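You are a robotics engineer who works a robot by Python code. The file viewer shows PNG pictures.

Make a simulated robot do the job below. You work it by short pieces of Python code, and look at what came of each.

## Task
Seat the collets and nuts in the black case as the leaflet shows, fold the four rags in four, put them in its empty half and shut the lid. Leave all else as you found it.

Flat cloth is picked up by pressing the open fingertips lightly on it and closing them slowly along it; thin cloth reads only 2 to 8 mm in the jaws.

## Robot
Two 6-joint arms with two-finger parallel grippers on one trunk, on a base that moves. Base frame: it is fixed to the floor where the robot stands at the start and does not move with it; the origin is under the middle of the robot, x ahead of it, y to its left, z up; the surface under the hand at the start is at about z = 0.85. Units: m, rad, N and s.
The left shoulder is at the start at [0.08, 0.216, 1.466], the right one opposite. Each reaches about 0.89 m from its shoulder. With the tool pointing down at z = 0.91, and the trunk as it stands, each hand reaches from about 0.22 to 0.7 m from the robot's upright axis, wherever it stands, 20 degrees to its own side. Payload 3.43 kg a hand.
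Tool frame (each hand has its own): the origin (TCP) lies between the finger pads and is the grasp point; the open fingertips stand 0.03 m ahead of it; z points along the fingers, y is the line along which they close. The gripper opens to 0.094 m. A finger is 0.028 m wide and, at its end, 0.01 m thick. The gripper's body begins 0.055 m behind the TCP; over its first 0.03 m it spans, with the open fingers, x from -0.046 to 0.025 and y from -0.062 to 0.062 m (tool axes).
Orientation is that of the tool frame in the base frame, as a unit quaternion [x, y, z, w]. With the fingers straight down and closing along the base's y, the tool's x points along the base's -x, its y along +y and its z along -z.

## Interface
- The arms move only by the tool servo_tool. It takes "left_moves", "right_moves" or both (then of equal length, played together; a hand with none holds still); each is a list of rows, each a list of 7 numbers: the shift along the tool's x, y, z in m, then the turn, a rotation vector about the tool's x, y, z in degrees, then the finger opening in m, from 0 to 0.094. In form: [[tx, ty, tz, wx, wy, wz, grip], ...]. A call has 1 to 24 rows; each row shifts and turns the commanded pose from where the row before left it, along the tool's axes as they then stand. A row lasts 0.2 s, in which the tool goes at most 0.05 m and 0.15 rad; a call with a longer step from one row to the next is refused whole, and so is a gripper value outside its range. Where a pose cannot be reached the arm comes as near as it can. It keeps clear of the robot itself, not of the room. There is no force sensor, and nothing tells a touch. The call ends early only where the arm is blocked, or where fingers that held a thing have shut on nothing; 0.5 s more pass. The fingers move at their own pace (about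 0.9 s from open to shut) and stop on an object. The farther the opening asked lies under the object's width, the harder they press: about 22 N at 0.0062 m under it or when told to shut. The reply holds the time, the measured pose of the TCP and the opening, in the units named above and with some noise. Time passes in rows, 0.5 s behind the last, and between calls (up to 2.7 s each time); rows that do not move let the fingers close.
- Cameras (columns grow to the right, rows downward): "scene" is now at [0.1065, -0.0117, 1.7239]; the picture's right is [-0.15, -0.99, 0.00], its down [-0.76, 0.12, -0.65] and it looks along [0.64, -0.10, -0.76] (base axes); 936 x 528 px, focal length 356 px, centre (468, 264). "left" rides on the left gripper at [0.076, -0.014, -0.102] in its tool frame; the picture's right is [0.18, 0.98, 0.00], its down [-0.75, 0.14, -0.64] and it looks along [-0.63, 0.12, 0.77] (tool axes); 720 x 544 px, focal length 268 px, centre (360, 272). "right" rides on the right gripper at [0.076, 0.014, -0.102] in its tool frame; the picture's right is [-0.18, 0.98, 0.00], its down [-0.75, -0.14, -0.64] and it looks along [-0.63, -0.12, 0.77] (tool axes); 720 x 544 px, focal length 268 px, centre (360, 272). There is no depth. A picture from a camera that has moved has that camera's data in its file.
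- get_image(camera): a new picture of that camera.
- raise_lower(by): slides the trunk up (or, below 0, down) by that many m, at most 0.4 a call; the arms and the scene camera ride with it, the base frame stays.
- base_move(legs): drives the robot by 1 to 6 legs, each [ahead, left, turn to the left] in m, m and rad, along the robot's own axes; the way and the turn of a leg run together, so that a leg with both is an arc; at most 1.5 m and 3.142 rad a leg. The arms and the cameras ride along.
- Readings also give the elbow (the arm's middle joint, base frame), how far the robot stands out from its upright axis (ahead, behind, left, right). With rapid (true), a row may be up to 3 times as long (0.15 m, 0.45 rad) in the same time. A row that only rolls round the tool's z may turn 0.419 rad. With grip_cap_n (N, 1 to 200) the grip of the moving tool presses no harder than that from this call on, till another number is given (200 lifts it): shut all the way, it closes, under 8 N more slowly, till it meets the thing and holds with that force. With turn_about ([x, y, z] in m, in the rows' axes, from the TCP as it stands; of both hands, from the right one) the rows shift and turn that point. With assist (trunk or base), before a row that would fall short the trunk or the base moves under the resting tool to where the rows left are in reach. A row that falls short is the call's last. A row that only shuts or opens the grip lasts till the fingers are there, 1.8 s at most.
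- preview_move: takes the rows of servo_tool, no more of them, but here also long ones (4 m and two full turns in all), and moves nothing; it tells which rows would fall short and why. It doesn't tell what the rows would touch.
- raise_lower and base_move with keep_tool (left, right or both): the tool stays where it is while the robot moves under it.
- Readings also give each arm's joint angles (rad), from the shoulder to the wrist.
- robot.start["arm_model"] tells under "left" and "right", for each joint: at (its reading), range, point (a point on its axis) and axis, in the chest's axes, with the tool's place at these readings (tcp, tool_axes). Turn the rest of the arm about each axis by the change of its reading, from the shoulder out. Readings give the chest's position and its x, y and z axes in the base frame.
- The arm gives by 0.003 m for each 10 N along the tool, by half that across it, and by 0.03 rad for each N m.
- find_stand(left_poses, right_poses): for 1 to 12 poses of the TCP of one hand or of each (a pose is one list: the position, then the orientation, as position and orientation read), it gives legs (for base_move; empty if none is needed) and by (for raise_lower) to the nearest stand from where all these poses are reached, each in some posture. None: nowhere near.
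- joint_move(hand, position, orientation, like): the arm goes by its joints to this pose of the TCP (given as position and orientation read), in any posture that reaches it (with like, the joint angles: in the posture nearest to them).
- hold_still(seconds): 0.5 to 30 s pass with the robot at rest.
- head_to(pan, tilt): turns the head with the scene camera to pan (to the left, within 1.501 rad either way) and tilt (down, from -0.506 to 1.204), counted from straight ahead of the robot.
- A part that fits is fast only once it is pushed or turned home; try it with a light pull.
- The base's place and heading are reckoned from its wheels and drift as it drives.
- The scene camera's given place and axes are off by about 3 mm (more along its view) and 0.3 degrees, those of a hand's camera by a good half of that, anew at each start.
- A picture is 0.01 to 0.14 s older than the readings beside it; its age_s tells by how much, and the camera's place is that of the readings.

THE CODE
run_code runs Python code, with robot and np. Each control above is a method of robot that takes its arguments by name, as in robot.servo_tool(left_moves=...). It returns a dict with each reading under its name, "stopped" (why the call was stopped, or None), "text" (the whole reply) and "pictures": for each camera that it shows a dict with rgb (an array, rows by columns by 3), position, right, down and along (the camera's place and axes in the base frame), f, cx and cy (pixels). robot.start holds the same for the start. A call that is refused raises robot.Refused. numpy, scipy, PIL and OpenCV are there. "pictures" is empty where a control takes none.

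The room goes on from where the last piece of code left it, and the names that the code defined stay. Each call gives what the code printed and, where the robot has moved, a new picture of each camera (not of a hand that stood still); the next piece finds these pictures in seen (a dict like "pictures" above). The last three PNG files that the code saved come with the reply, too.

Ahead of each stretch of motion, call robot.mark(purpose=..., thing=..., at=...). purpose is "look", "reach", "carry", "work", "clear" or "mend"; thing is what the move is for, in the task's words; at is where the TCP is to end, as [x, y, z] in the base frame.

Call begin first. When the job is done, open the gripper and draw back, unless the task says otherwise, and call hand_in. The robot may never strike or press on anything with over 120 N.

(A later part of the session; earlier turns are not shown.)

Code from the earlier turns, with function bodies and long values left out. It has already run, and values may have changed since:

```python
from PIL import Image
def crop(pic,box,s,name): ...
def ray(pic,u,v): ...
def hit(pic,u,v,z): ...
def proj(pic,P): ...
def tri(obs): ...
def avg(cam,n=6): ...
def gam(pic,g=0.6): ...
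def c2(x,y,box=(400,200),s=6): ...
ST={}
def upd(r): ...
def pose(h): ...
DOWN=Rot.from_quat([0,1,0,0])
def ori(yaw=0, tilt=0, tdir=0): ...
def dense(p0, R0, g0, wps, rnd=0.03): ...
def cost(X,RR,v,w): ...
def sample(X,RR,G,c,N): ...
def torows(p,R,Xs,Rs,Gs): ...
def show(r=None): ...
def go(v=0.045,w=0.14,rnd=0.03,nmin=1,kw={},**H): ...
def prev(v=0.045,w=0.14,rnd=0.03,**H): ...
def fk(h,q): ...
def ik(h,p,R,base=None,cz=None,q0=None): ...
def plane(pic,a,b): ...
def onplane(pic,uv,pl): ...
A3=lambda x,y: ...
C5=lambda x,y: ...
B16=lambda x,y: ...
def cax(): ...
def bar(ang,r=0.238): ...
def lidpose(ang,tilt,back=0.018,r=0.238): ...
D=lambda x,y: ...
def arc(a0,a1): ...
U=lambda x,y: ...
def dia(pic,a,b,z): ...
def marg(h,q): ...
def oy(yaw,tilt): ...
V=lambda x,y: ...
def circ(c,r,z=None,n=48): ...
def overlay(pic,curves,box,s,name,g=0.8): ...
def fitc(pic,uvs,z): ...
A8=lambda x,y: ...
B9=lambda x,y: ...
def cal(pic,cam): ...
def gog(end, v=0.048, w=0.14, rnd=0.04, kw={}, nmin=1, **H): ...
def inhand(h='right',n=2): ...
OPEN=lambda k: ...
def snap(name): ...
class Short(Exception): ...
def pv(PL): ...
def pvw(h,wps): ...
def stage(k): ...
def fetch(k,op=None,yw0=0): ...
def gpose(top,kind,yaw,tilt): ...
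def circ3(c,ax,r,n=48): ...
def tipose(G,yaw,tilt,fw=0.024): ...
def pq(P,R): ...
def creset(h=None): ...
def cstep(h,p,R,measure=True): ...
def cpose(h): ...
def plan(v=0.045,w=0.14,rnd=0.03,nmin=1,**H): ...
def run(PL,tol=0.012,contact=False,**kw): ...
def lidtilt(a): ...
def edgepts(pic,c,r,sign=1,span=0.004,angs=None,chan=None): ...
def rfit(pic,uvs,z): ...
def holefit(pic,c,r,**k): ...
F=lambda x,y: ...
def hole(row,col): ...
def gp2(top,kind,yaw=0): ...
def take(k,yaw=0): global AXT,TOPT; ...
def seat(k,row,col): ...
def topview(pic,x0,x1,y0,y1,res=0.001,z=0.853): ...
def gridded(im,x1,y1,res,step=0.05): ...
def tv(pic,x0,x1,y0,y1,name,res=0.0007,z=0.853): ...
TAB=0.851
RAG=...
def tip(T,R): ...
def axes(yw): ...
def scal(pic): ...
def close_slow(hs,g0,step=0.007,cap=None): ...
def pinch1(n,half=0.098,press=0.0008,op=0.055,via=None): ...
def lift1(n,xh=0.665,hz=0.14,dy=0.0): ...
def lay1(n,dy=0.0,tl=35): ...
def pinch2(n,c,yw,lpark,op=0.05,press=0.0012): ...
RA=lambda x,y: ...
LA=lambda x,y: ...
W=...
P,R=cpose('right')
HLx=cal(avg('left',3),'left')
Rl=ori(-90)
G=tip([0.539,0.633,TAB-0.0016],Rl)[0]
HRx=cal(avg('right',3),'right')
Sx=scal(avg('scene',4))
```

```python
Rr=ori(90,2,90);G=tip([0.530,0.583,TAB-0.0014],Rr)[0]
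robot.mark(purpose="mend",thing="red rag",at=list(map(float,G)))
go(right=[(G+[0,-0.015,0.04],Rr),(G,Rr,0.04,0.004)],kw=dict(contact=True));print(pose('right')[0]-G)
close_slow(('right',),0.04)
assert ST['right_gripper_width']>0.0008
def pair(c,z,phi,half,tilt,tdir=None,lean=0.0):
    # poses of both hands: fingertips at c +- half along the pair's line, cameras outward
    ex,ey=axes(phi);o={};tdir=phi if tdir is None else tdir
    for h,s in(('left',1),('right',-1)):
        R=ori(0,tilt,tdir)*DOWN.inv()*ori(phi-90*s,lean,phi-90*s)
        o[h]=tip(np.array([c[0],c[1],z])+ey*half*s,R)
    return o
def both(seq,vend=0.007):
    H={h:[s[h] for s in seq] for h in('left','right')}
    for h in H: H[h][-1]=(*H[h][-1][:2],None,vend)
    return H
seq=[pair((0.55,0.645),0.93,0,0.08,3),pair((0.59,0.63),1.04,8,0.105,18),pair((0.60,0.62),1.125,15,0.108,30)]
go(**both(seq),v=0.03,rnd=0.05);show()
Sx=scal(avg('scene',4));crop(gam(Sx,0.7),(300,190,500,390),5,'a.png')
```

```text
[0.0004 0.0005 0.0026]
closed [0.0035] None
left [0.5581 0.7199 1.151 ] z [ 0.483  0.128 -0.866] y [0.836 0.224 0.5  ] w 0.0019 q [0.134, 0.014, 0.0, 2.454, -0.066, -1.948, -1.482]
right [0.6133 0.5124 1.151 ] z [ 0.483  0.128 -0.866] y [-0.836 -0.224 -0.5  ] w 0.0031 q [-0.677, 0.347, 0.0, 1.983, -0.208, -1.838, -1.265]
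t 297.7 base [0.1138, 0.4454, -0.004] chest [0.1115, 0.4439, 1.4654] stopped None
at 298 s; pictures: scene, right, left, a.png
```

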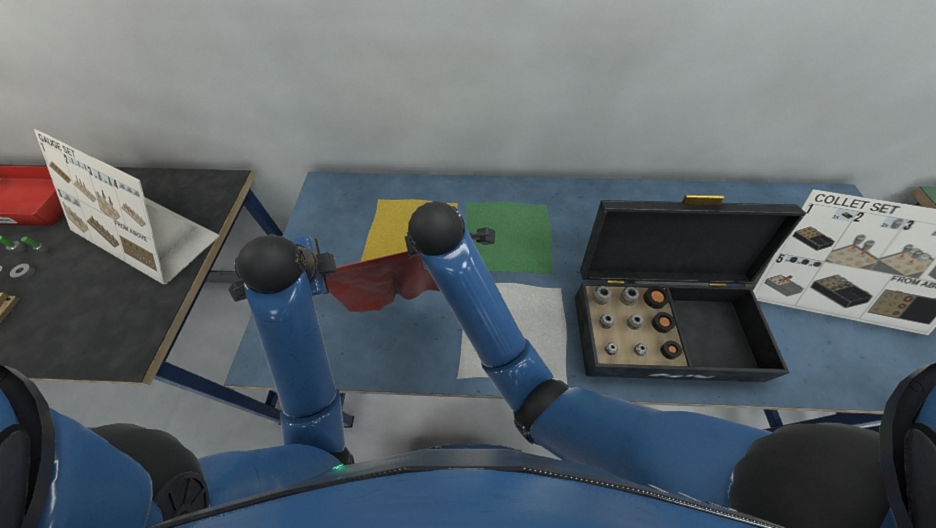

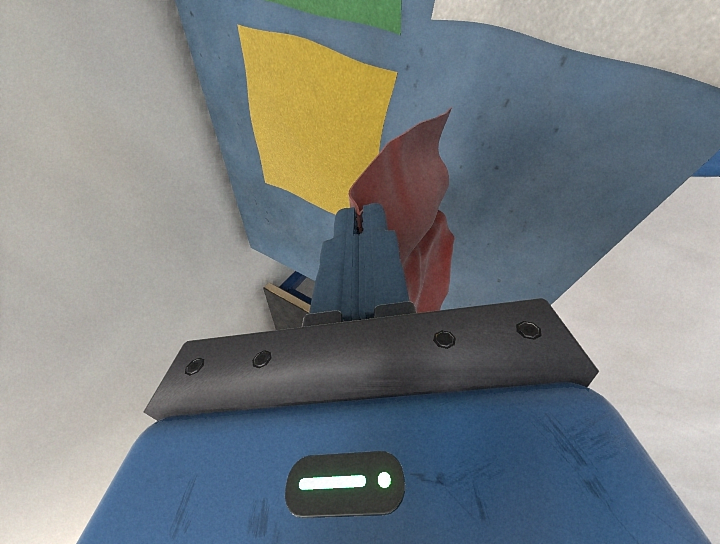

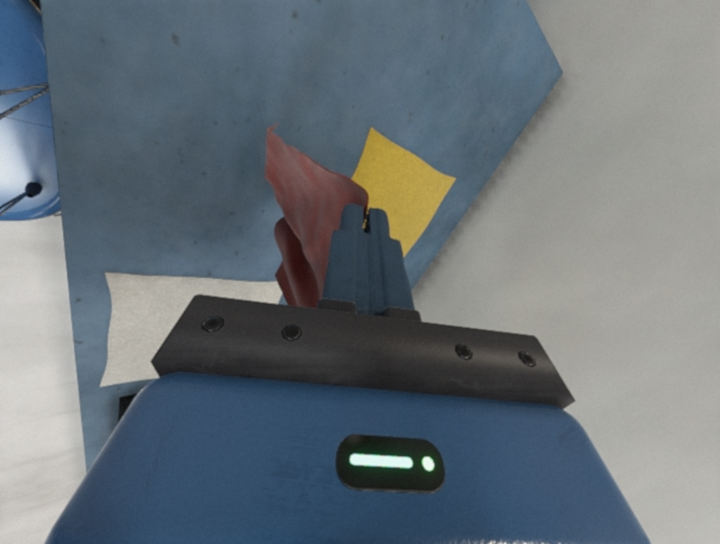

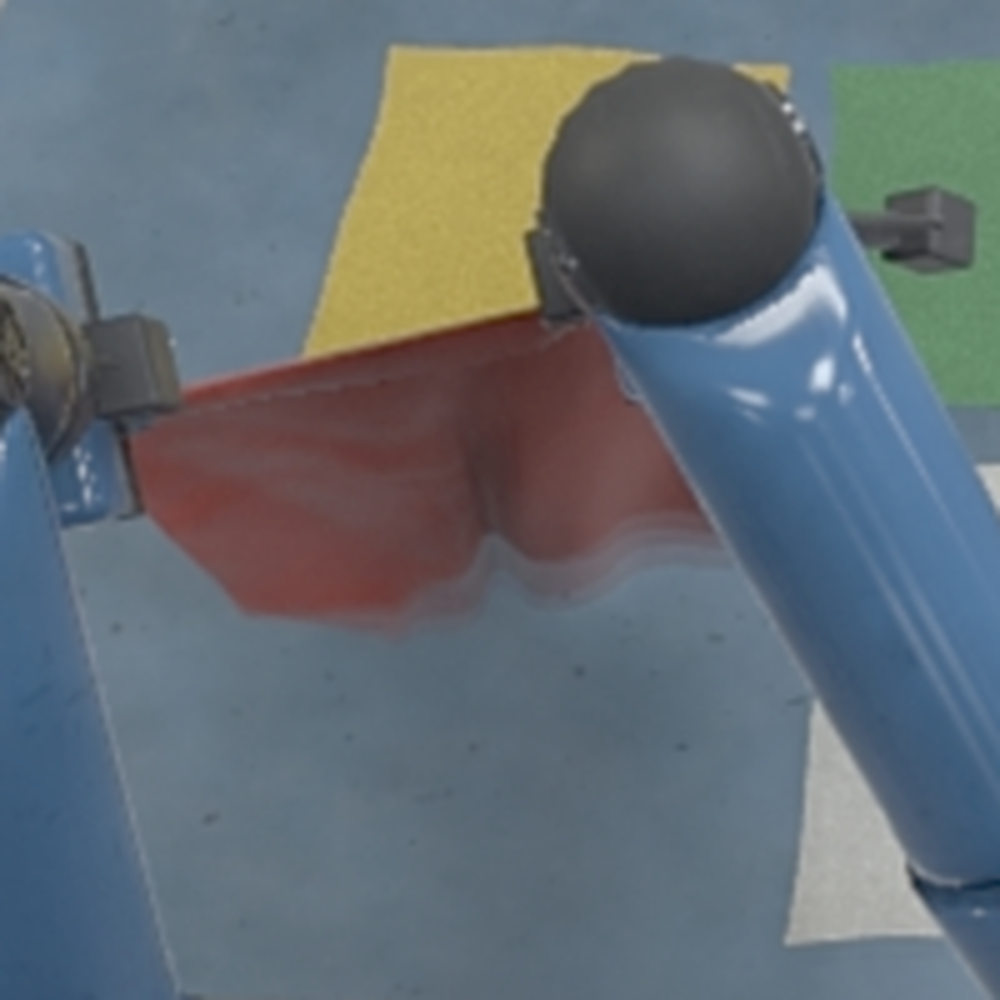

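```python
Sx=scal(avg('scene',1));crop(gam(Sx,0.7),(300,190,500,390),5,'a.png')
HRx=cal(avg('right',1),'right');HLx=cal(avg('left',1),'left')
crop(gam(HRx,0.7),(280,80,520,330),3.5,'b.png');crop(gam(HLx,0.7),(200,80,440,330),3.5,'c.png')
```

```text
at 302 s; pictures: a.png, b.png, c.png
```

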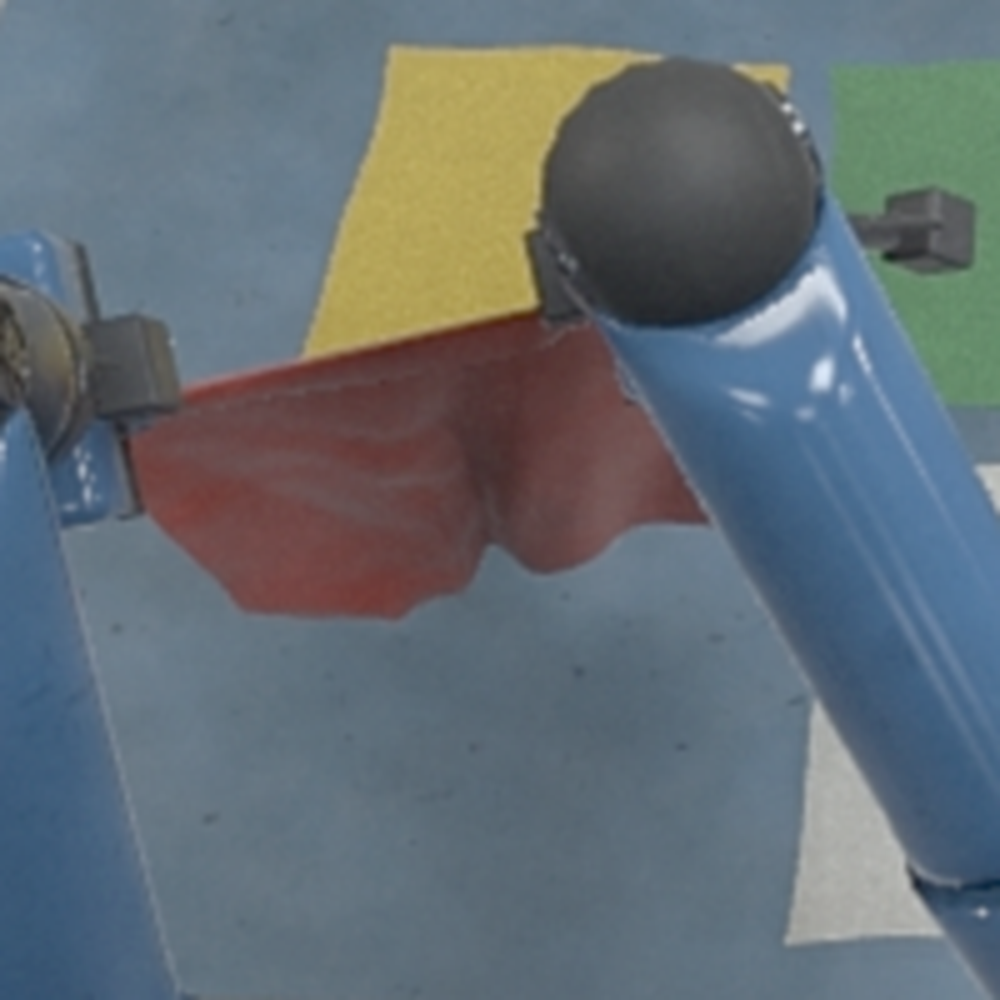

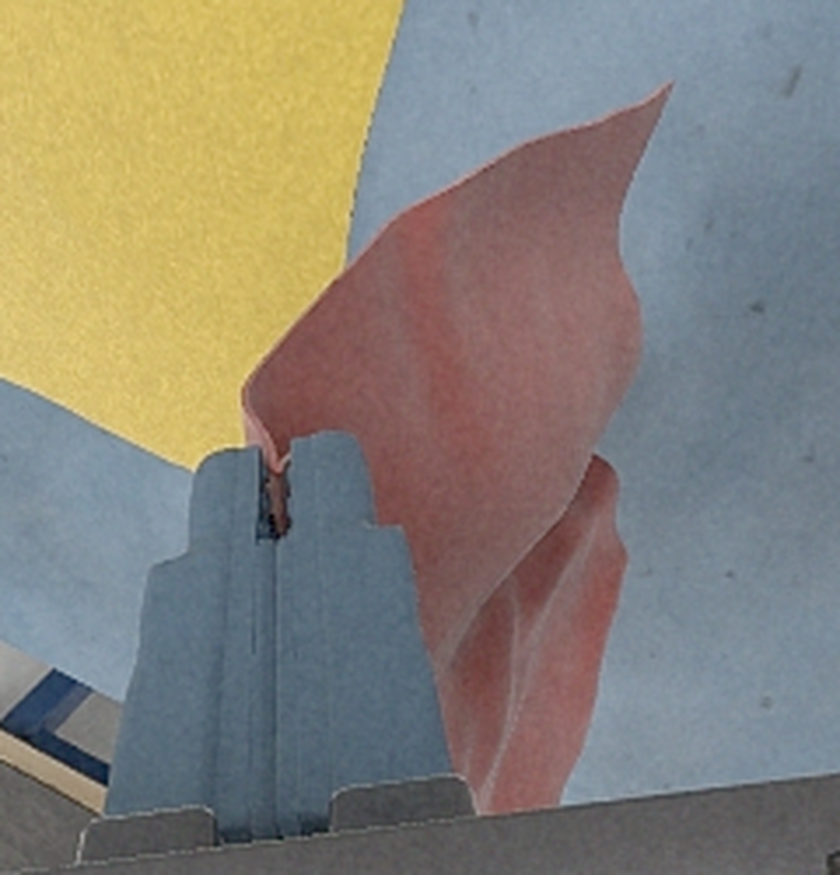

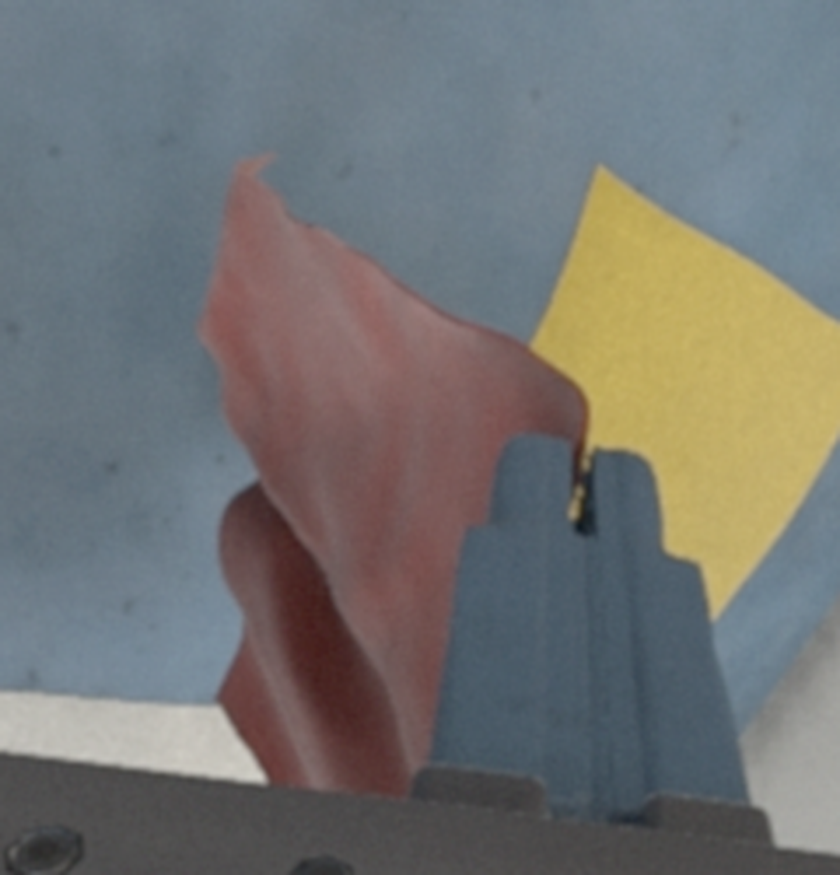

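```python
robot.mark(purpose="mend",thing="red rag",at=[0.46,0.52,0.89])
seq=[pair((0.70,0.625),1.115,3,0.108,28),pair((0.705,0.625),1.10,0,0.108,26),pair((0.64,0.625),1.05,0,0.108,26),pair((0.53,0.625),0.94,0,0.108,22),pair((0.455,0.625),0.868,0,0.108,14)]
gog({'left':0.025,'right':0.025},**both(seq,0.006),v=0.028,rnd=0.03);show()
Sx=scal(avg('scene',4));tv(Sx,0.38,0.80,0.42,0.84,'a.png',res=0.0005)
```

```text
left [0.4476 0.7331 0.8968] z [ 0.244 -0.001 -0.97 ] y [ 0.97  -0.004  0.244] w 0.025 q [0.349, -0.382, 0.0, 2.007, 0.084, -1.393, -1.925]
right [0.4478 0.5173 0.8966] z [ 0.239 -0.    -0.971] y [-0.971  0.003 -0.239] w 0.025 q [-0.951, 0.0, 0.0, 1.663, -0.195, -1.524, -0.627]
t 306.4 base [0.1138, 0.4454, -0.004] chest [0.1115, 0.444, 1.4655] stopped None
at 306 s; pictures: scene, right, left, a.png
```

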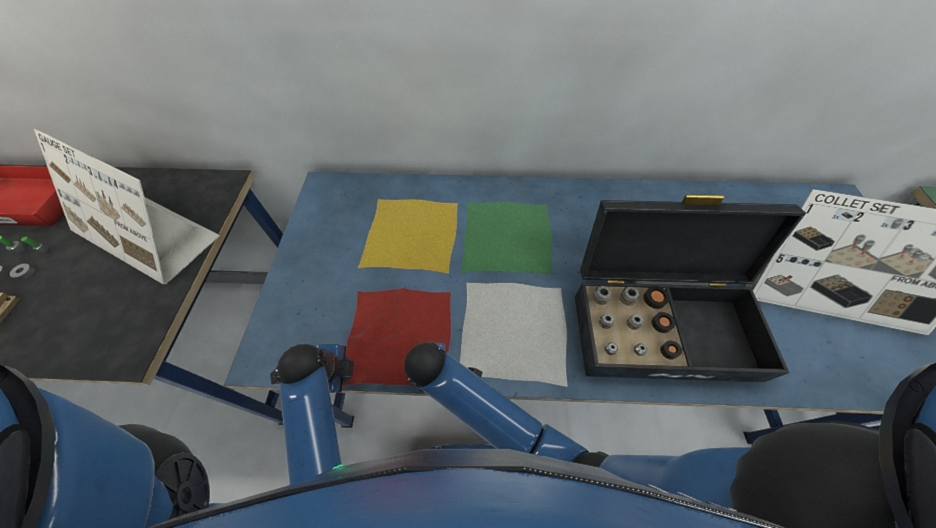

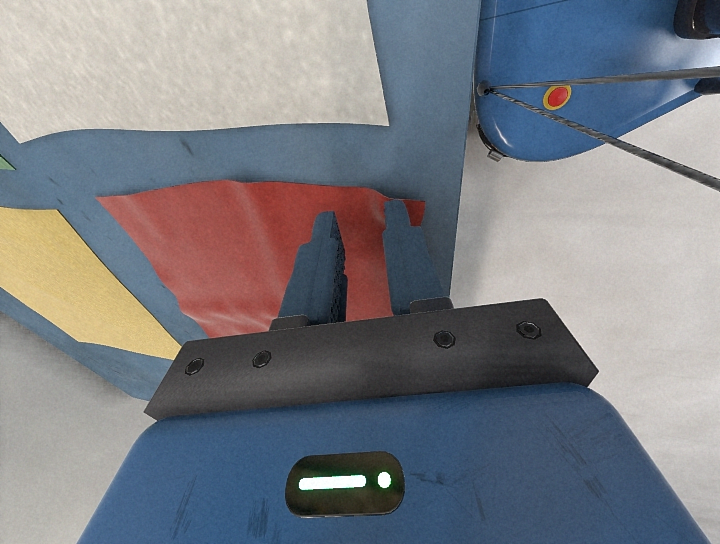

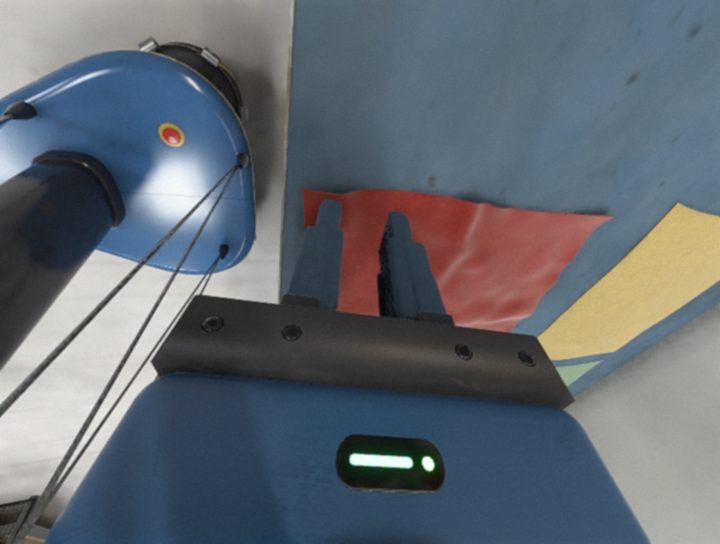

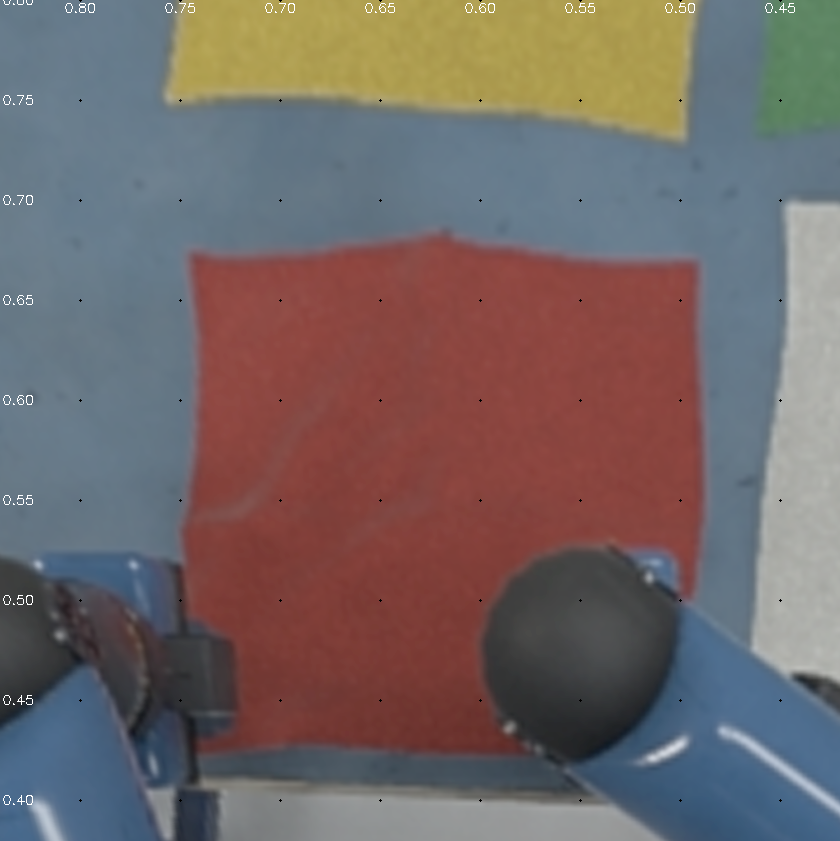

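```python
HRx=cal(avg('right',3),'right');HLx=cal(avg('left',3),'left')
cs=dict(NR=hit(HRx,425,201,.852),FR=hit(HRx,96,196,.852),NL=hit(HLx,304,188,.852),FL=hit(HLx,613,216,.852));print(cs)
c=np.mean(list(cs.values()),0);d=cs['FL']+cs['NL']-cs['FR']-cs['NR'];yw=-np.degrees(np.arctan2(d[0],d[1]));print(c,yw,np.linalg.norm(d)/2)
RAG['red']=(c[:2],yw)
def pvb(seq): 
    rows={}
    for h in('left','right'):
        p,R=cpose(h);rows[h+'_moves']=torows(p,R,[s[h][0] for s in seq],[s[h][1] for s in seq],[0.03]*len(seq))
    return robot.preview_move(**rows)['text']
def fold1_seq(n,F,phi=-45,half=0.098):
    c,yw=RAG[n];u=axes(phi)[0][:2];F=np.array(F);S=F-0.075*u
    up=[pair(c+(S-c)*0.3,TAB+0.095,yw+(phi-yw)*0.25,half,3,0),pair(S,TAB+0.14,phi,half,7,10)]
    down=[pair(S+u*d,TAB+z,phi,half,t,td) for d,z,t,td in((0.035,0.117,4,20),(0.082,0.085,-3,phi),(0.124,0.047,-10,phi),(0.148,0.015,-14,phi))]
    return up,down
up,down=fold1_seq('red',(0.56,0.625))
F=np.array([0.56,0.625])
print(pvb([pair(c,TAB,yw,0.098,0)]+up+down+[pair(F,TAB+0.04,0,0.075,0,lean=3),pair(F,TAB,45,0.0625,0,lean=3),pair(F,TAB+0.14,30,0.0625,10,10,lean=3),pair((0.60,0.5),TAB+0.25,0,0.0625,32,lean=3)]))
```

```text
{'NR': array([0.4226, 0.5109, 0.852 ]), 'FR': array([0.6722, 0.4893, 0.852 ]), 'NL': array([0.4231, 0.749 , 0.852 ]), 'FL': array([0.6799, 0.7436, 0.852 ])}
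[0.5494 0.6232 0.852 ] -0.958328604944943 0.24624173592920562
right hand would fall short: row 3 (row 3: the arm would meet the robot's body; short by 0.023 m and 0.122 rad; another posture of the arm reaches the last pose; with assist the robot looks for a place from which the rows are in reach)
at 306 s; pictures: scene
```

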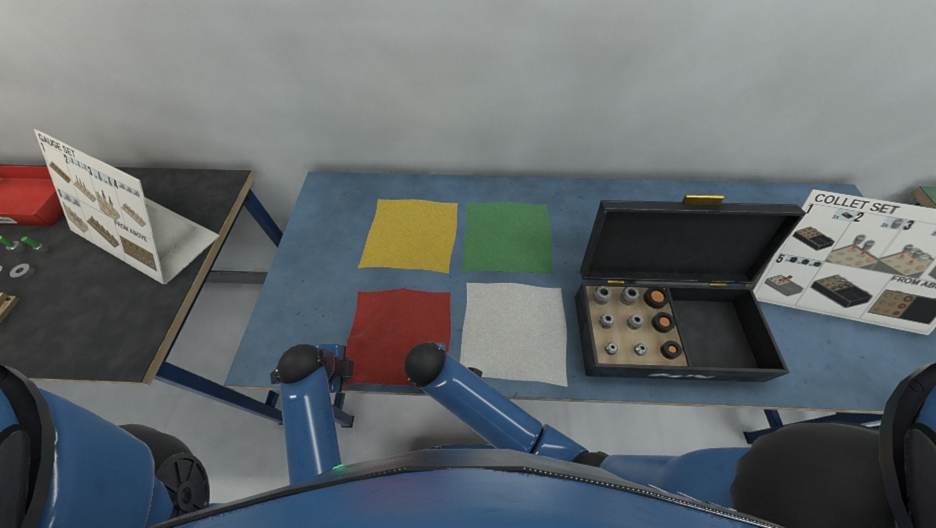

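```python
for phi,F in((-40,(0.575,0.615)),(-35,(0.57,0.615)),(-35,(0.58,0.61)),(-30,(0.565,0.615))):
    F=np.array(F);up,down=fold1_seq('red',F,phi)
    print(phi,F,pvb([pair(c,TAB,yw,0.098,0)]+up+down+[pair(F,TAB+0.04,0,0.075,0,lean=3),pair(F,TAB,phi+90,0.0625,0,lean=3),pair(F,TAB+0.14,30,0.0625,10,10,lean=3),pair((0.60,0.5),TAB+0.25,0,0.0625,32,lean=3)]))
    print('   ',ik('right',*pair(F,TAB,phi+90,0.0625,0,lean=3)['right'])[0])
```

```text
-40 [0.575 0.615] every row is in reach
    [-0.6588  0.692   0.      0.5939  0.0533 -1.2979 -1.8034]
-35 [0.57  0.615] every row is in reach
    [-0.6673  0.7088  0.      0.5621  0.0524 -1.2869 -1.8825]
-35 [0.58 0.61] every row is in reach
    [-0.6493  0.7494  0.      0.4839  0.0527 -1.2503 -1.9025]
-30 [0.565 0.615] every row is in reach
    [-0.6767  0.7262  0.      0.5289  0.0512 -1.2749 -1.9607]
at 306 s; pictures: scene
```

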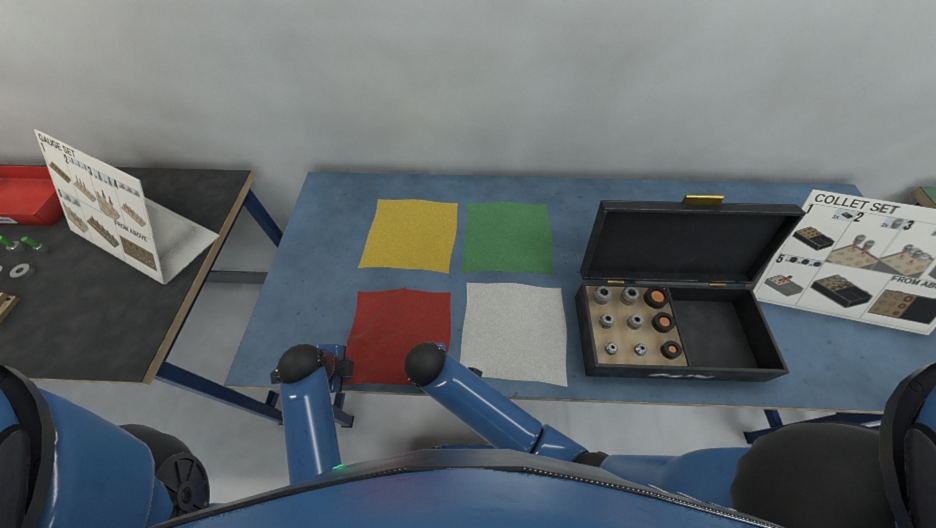

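```python
RAG['red']=(np.array([0.548,0.620]),-0.9)
def pinch1(n,half=0.098,press=0.0018,op=0.046,via=None,purpose="reach"):
    c,yw=RAG[n];G=pair(c,TAB-press,yw,half,0)
    H={h:(via[h] if via else [])+[(G[h][0]+[0,0,0.035],G[h][1],op),(*G[h],op,0.004)] for h in G}
    robot.mark(purpose=purpose,thing=n+" rag",at=list(map(float,G['right'][0])))
    go(**H,kw=dict(contact=True),w=0.148);print('press',{h:pose(h)[0]-G[h][0] for h in G})
    robot.mark(purpose="work",thing=n+" rag",at=list(map(float,G['right'][0])))
    close_slow(('left','right'),op,cap=22)
pinch1('red',via={h:[(cpose(h)[0]+[0.005,0,0.03],None)] for h in('left','right')})
HRx=cal(avg('right',2),'right');HLx=cal(avg('left',2),'left');Sx=scal(avg('scene',4))
tv(Sx,0.38,0.72,0.45,0.80,'a.png',res=0.0005);tv(HRx,0.38,0.72,0.45,0.65,'b.png',res=0.0005);tv(HLx,0.38,0.72,0.6,0.80,'c.png',res=0.0005)
```

```text
press {'left': array([-0.0008,  0.0001,  0.0024]), 'right': array([-0.0007,  0.0002,  0.0026])}
closed [0.0086, 0.0028] None
at 317 s; pictures: scene, right, left, a.png, b.png, c.png
```

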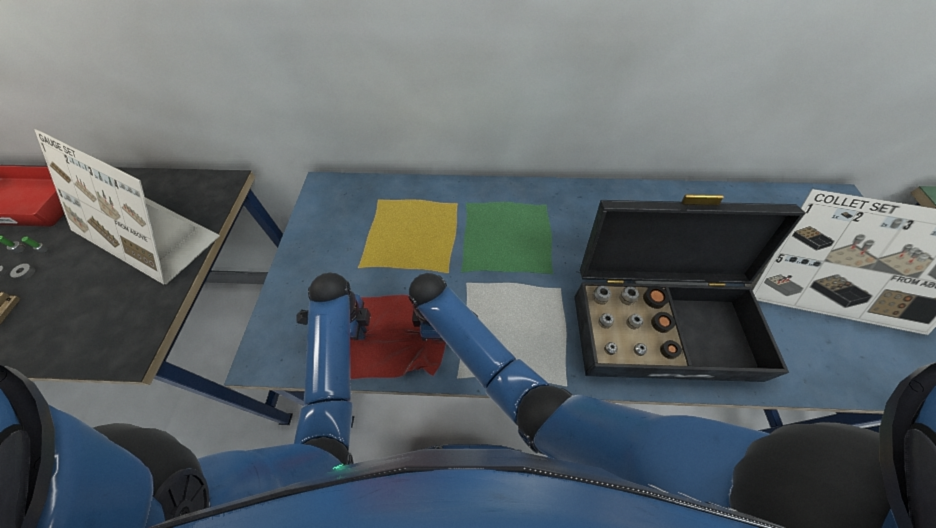

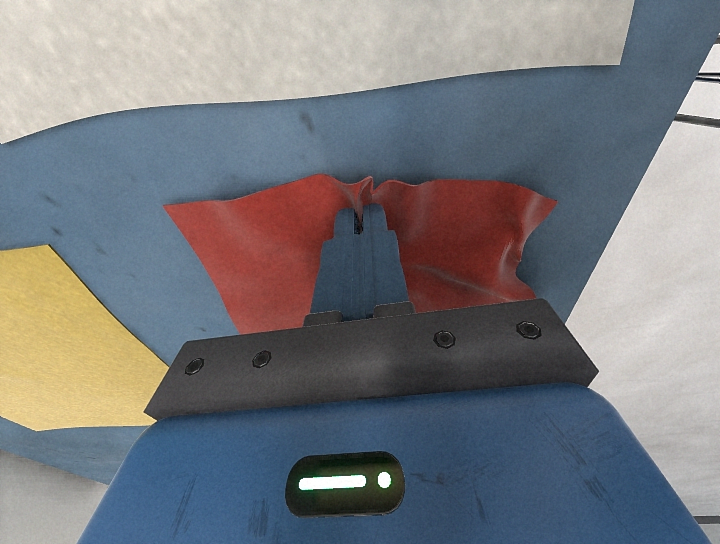

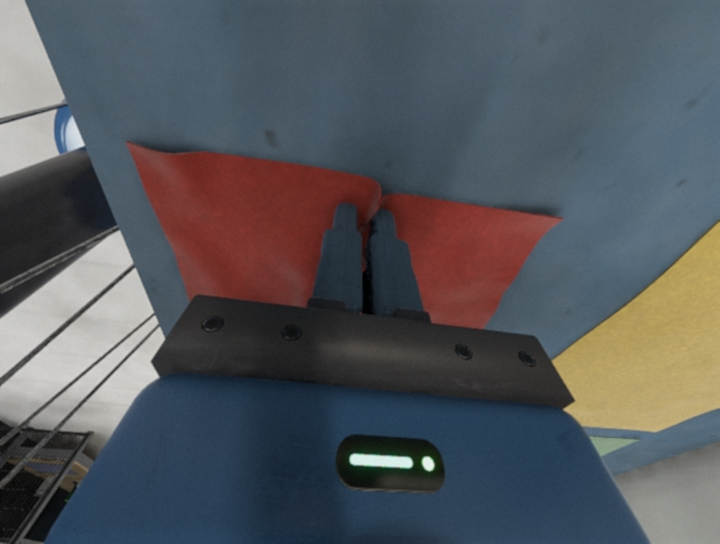

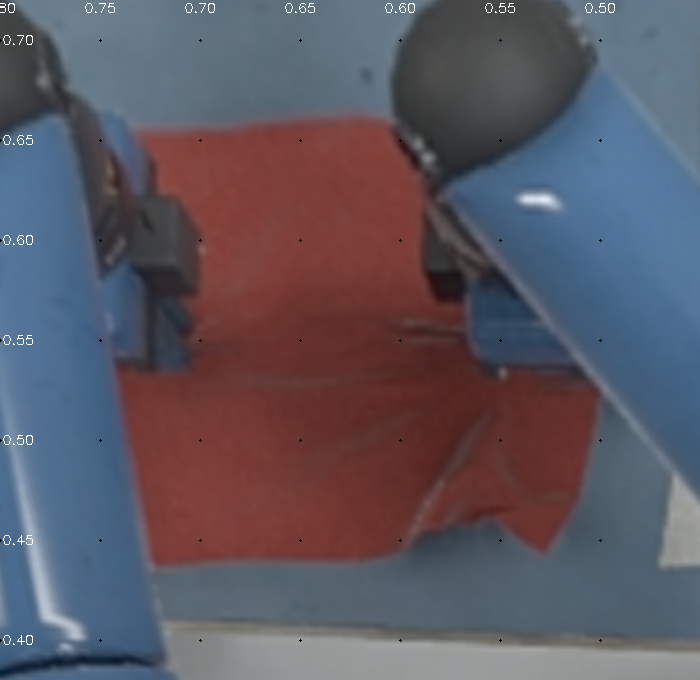

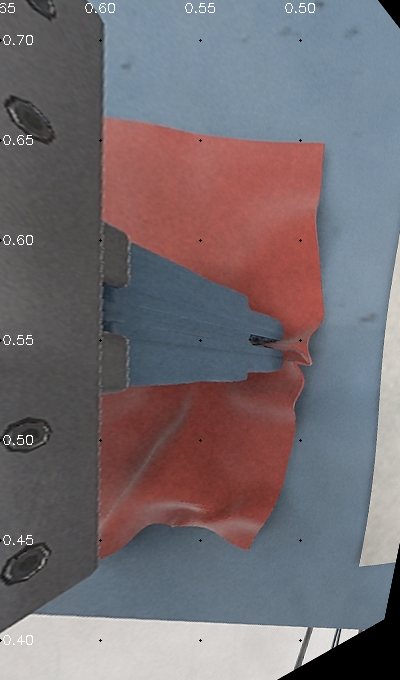

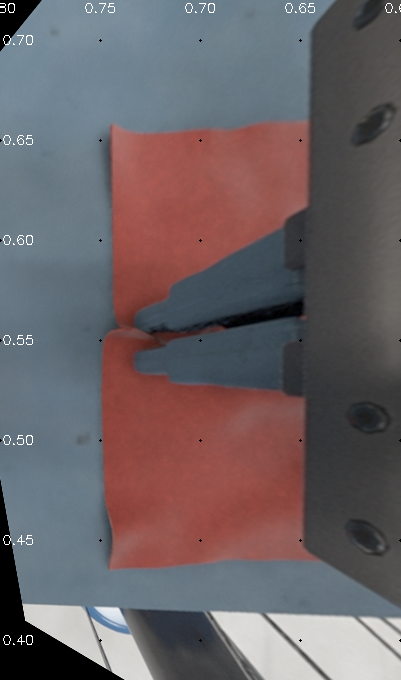

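```python
up,down=fold1_seq('red',(0.575,0.615),-40)
robot.mark(purpose="work",thing="red rag",at=list(map(float,down[-1]['right'][0])))
go(**both(up,0.008),v=0.028,rnd=0.05)
Sx=scal(avg('scene',1));crop(gam(Sx,0.7),(300,220,500,400),5,'a.png')
gog({'left':0.02,'right':0.02},**both(down,0.005),v=0.024,rnd=0.03);show()
Sx=scal(avg('scene',4));tv(Sx,0.40,0.76,0.43,0.80,'b.png',res=0.0004)
```

```text
left [0.6998 0.6394 0.8953] z [-0.184  0.155 -0.971] y [ 0.744 -0.623 -0.241] w 0.0199 q [-0.091, 0.634, 0.0, 0.731, -0.136, -1.566, -2.159]
right [0.5728 0.4877 0.8946] z [-0.186  0.155 -0.97 ] y [-0.741  0.626  0.242] w 0.0197 q [-0.501, 0.358, 0.0, 1.185, 0.227, -1.634, -0.367]
t 322.1 base [0.1138, 0.4454, -0.004] chest [0.1113, 0.444, 1.4655] stopped None
at 322 s; pictures: scene, right, left, a.png, b.png
```

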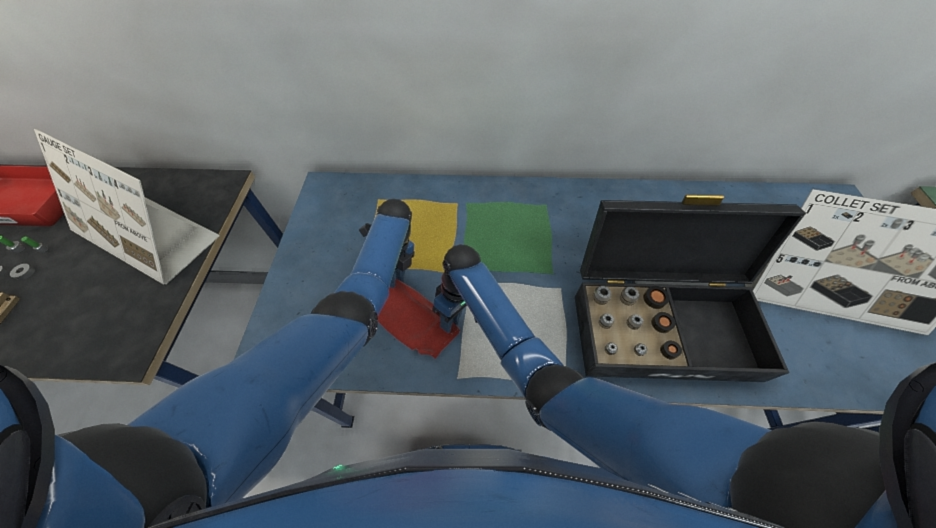

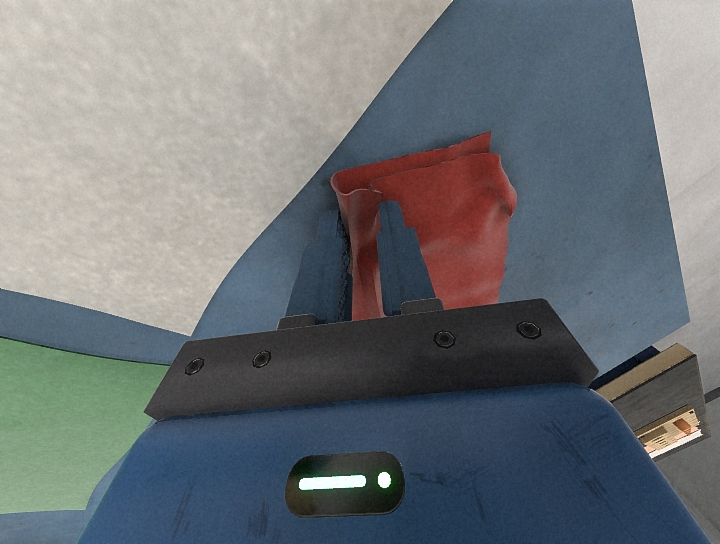

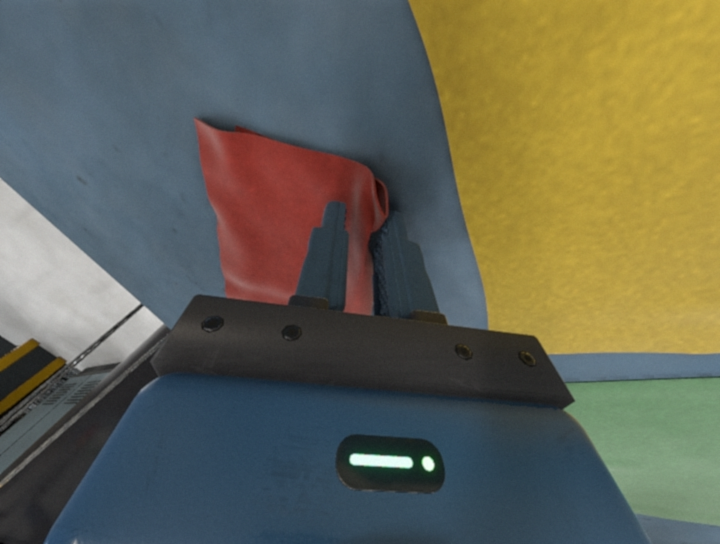

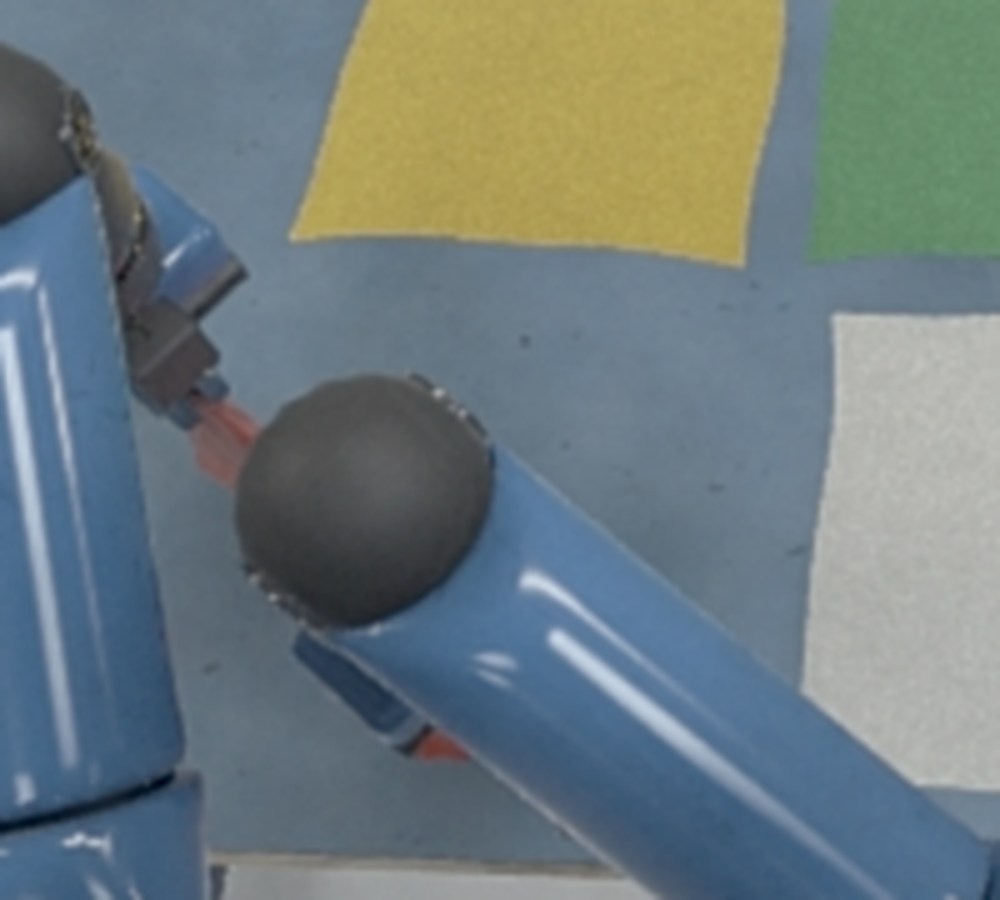

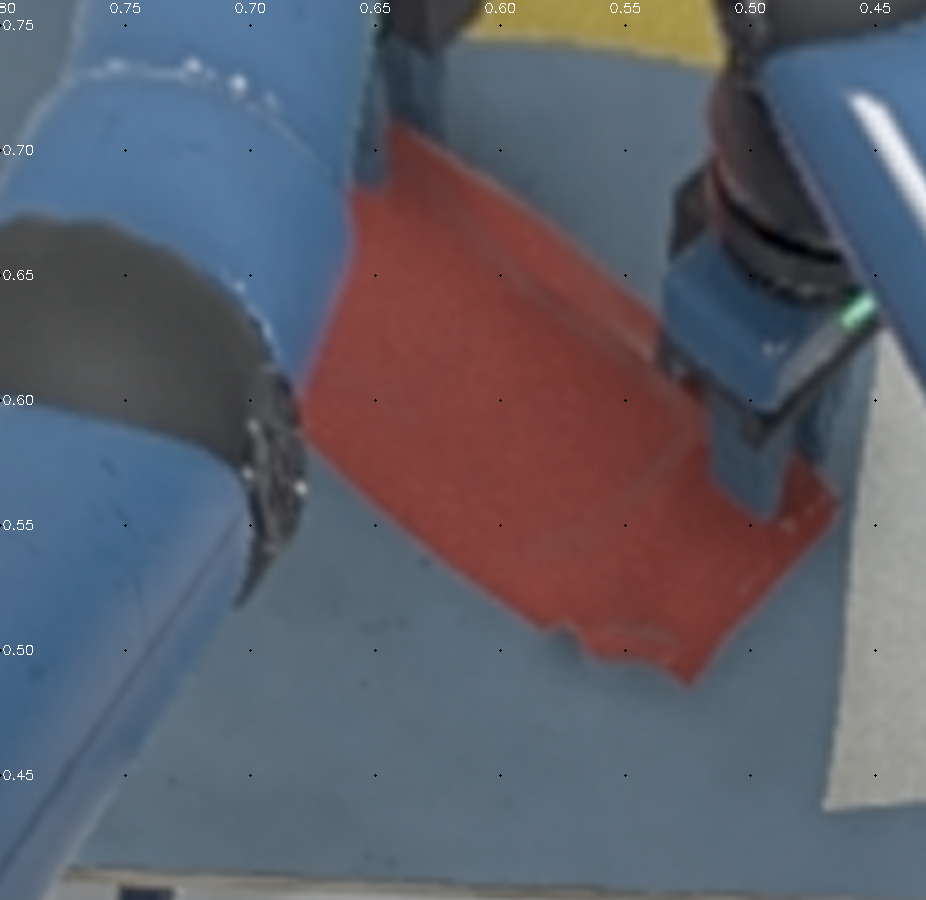

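```python
def to_fold2(n,F,phi2,op=0.07,hz=0.05):
    H={}
    G=pair(F,TAB+hz,phi2,0.066,0,lean=3);M=pair(F,TAB+0.075,phi2-48,0.08,0,lean=2)
    for h in G:
        P,R=cpose(h);H[h]=[(P+[0,0,0.04],R),(*M[h],0.05),(*G[h],op,0.012)]
    robot.mark(purpose="reach",thing=n+" rag",at=list(map(float,G['right'][0]-[0,0,hz])))
    go(**H,w=0.148,rnd=0.04)
def look3(box,res=0.0004):
    global HRx,HLx,Sx
    HRx=cal(avg('right',3),'right');HLx=cal(avg('left',3),'left');Sx=scal(avg('scene',4))
    tv(Sx,*box,'a.png',res=res);tv(HRx,*box,'b.png',res=res);tv(HLx,*box,'c.png',res=res)
to_fold2('red',(0.585,0.58),52);show();look3((0.44,0.76,0.43,0.77))
```

```text
left [0.5323 0.6218 0.9304] z [ 0.036 -0.029 -0.999] y [ 0.615  0.788 -0.001] w 0.0701 q [-0.091, -0.058, 0.0, 1.85, 0.026, -1.752, -0.564]
right [0.6385 0.5388 0.9307] z [-0.045  0.036 -0.998] y [-0.612 -0.791 -0.001] w 0.0697 q [-0.59, 0.592, 0.0, 0.941, 0.054, -1.548, -1.899]
t 325.3 base [0.1138, 0.4455, -0.004] chest [0.1115, 0.4441, 1.4655] stopped None
at 325 s; pictures: scene, right, left, a.png, b.png, c.png
```

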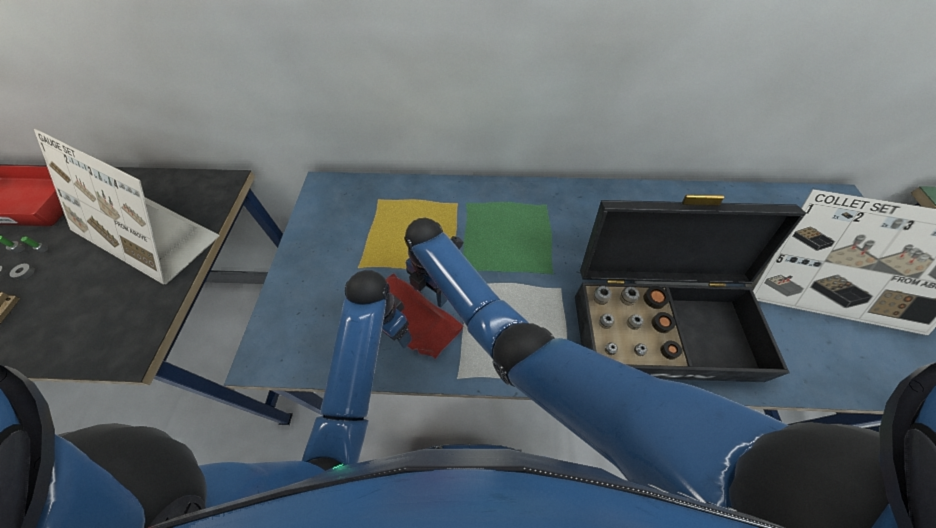

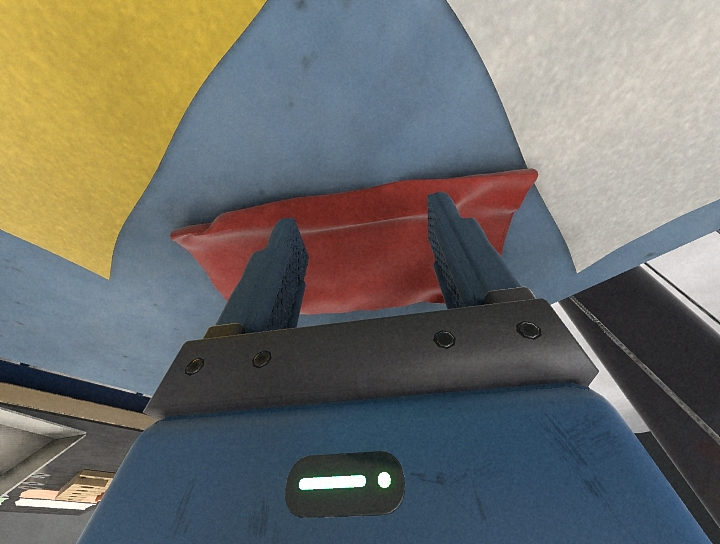

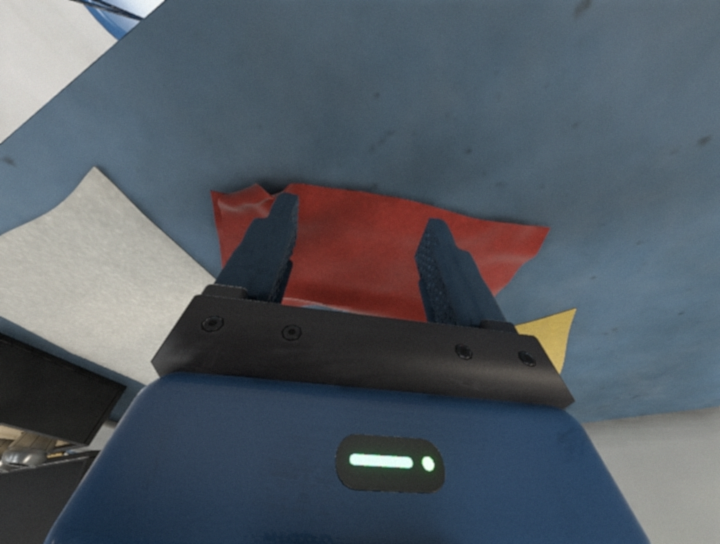

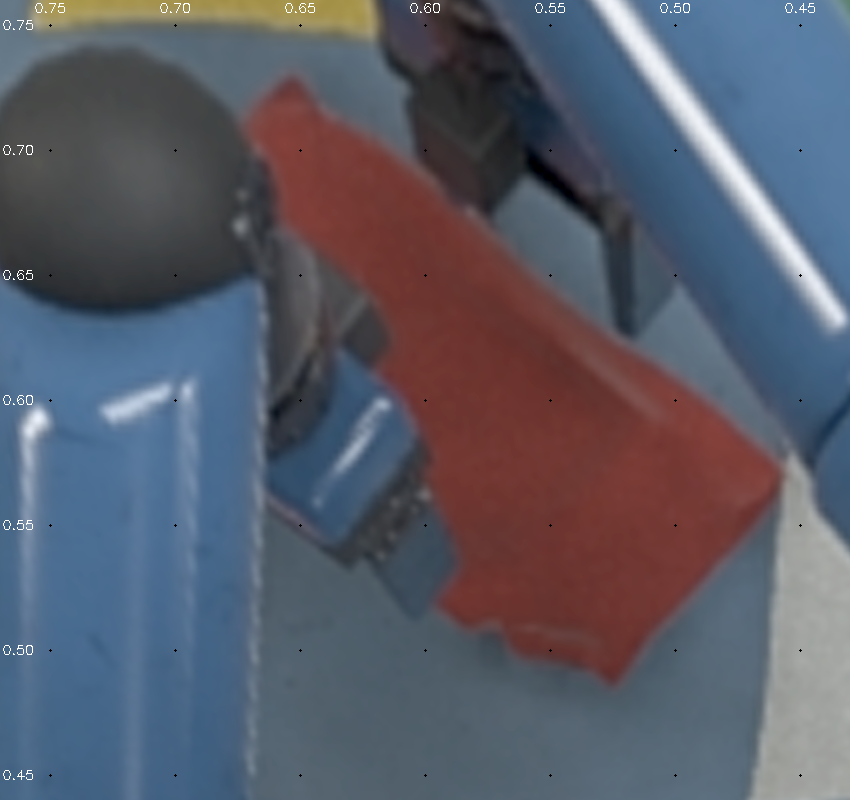

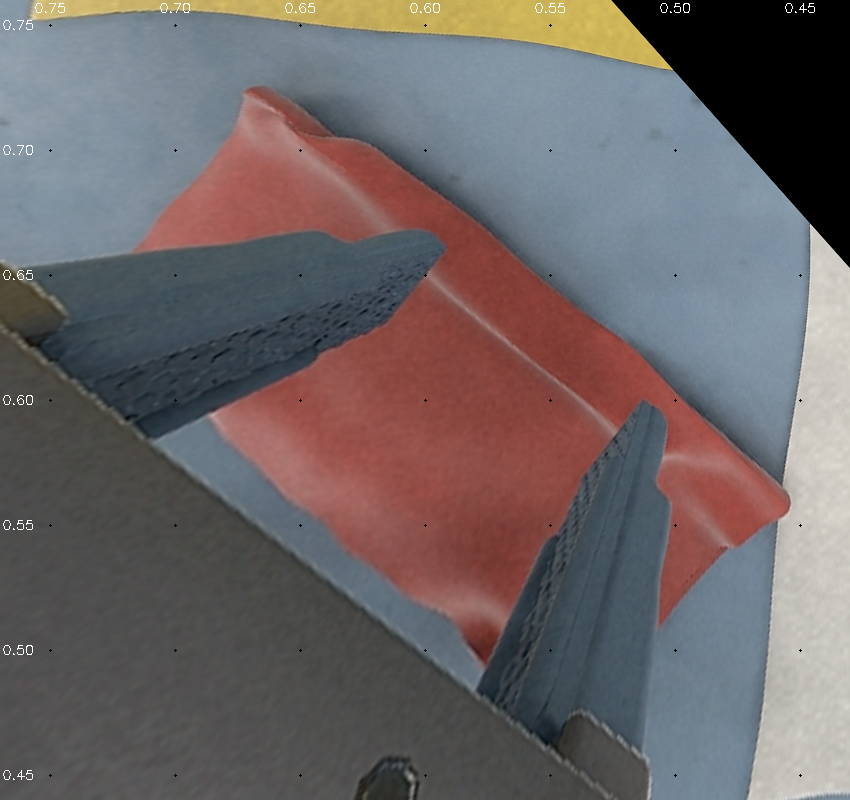

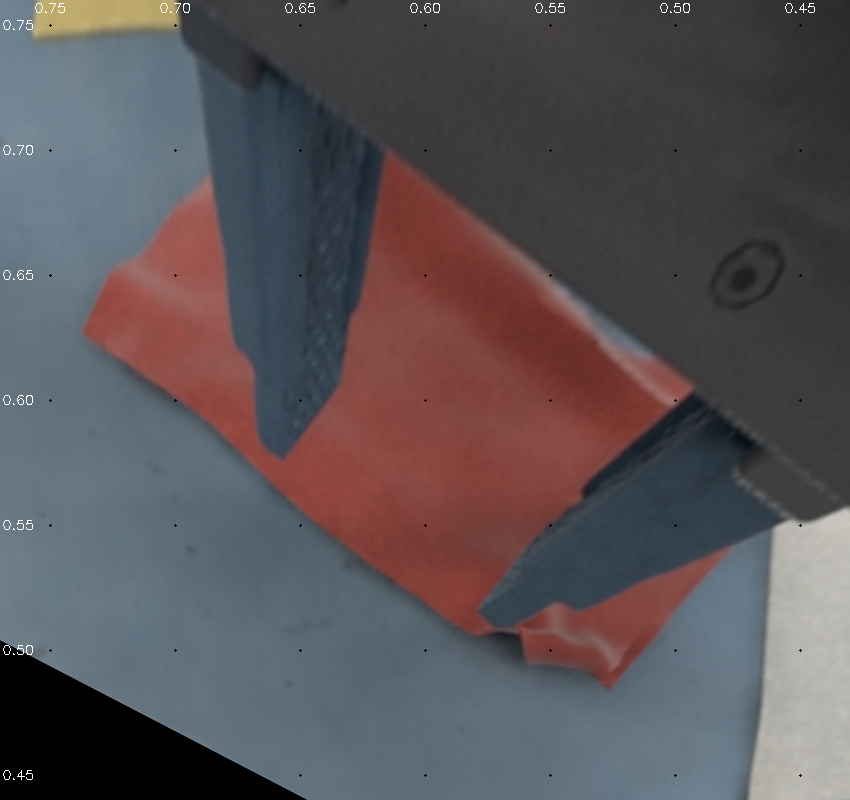

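```python
def pair2(c,z,phi,half,ll,lr,tilt=0,tdir=None):
    # like pair, with a lean of its own for each hand; the low corner of the fingertip is at height z
    ex,ey=axes(phi);o={};tdir=phi if tdir is None else tdir
    for h,s,ln in(('left',1,ll),('right',-1,lr)):
        R=ori(0,tilt,tdir)*DOWN.inv()*ori(phi-90*s,ln,phi-90*s)
        o[h]=tip(np.array([c[0],c[1],z+0.014*np.sin(np.radians(abs(ln)))])+ey*half*s,R)
    return o
for half in(0.04,0.045,0.05,0.055):
    for ll,lr in((0,0),(0,8),(0,14),(0,20),(0,26),(6,6),(10,10),(14,14)):
        t=pvb([pair2((0.56,0.52),0.92,30,0.07,5,5),pair2((0.56,0.50),0.90,30,half,ll,lr)])
        print(half,ll,lr,'ok' if 'short' not in t else t[:110])
```

```text
0.04 0 0 ok
0.04 0 8 ok
0.04 0 14 ok
0.04 0 20 ok
0.04 0 26 ok
0.04 6 6 ok
0.04 10 10 ok
0.04 14 14 ok
0.045 0 0 ok
0.045 0 8 ok
0.045 0 14 ok
0.045 0 20 ok
0.045 0 26 ok
0.045 6 6 ok
0.045 10 10 ok
0.045 14 14 ok
0.05 0 0 ok
0.05 0 8 ok
0.05 0 14 ok
0.05 0 20 ok
0.05 0 26 ok
0.05 6 6 ok
0.05 10 10 ok
0.05 14 14 ok
0.055 0 0 ok
0.055 0 8 ok
0.055 0 14 ok
0.055 0 20 ok
0.055 0 26 ok
0.055 6 6 ok
0.055 10 10 ok
0.055 14 14 ok
at 325 s; pictures: scene
```

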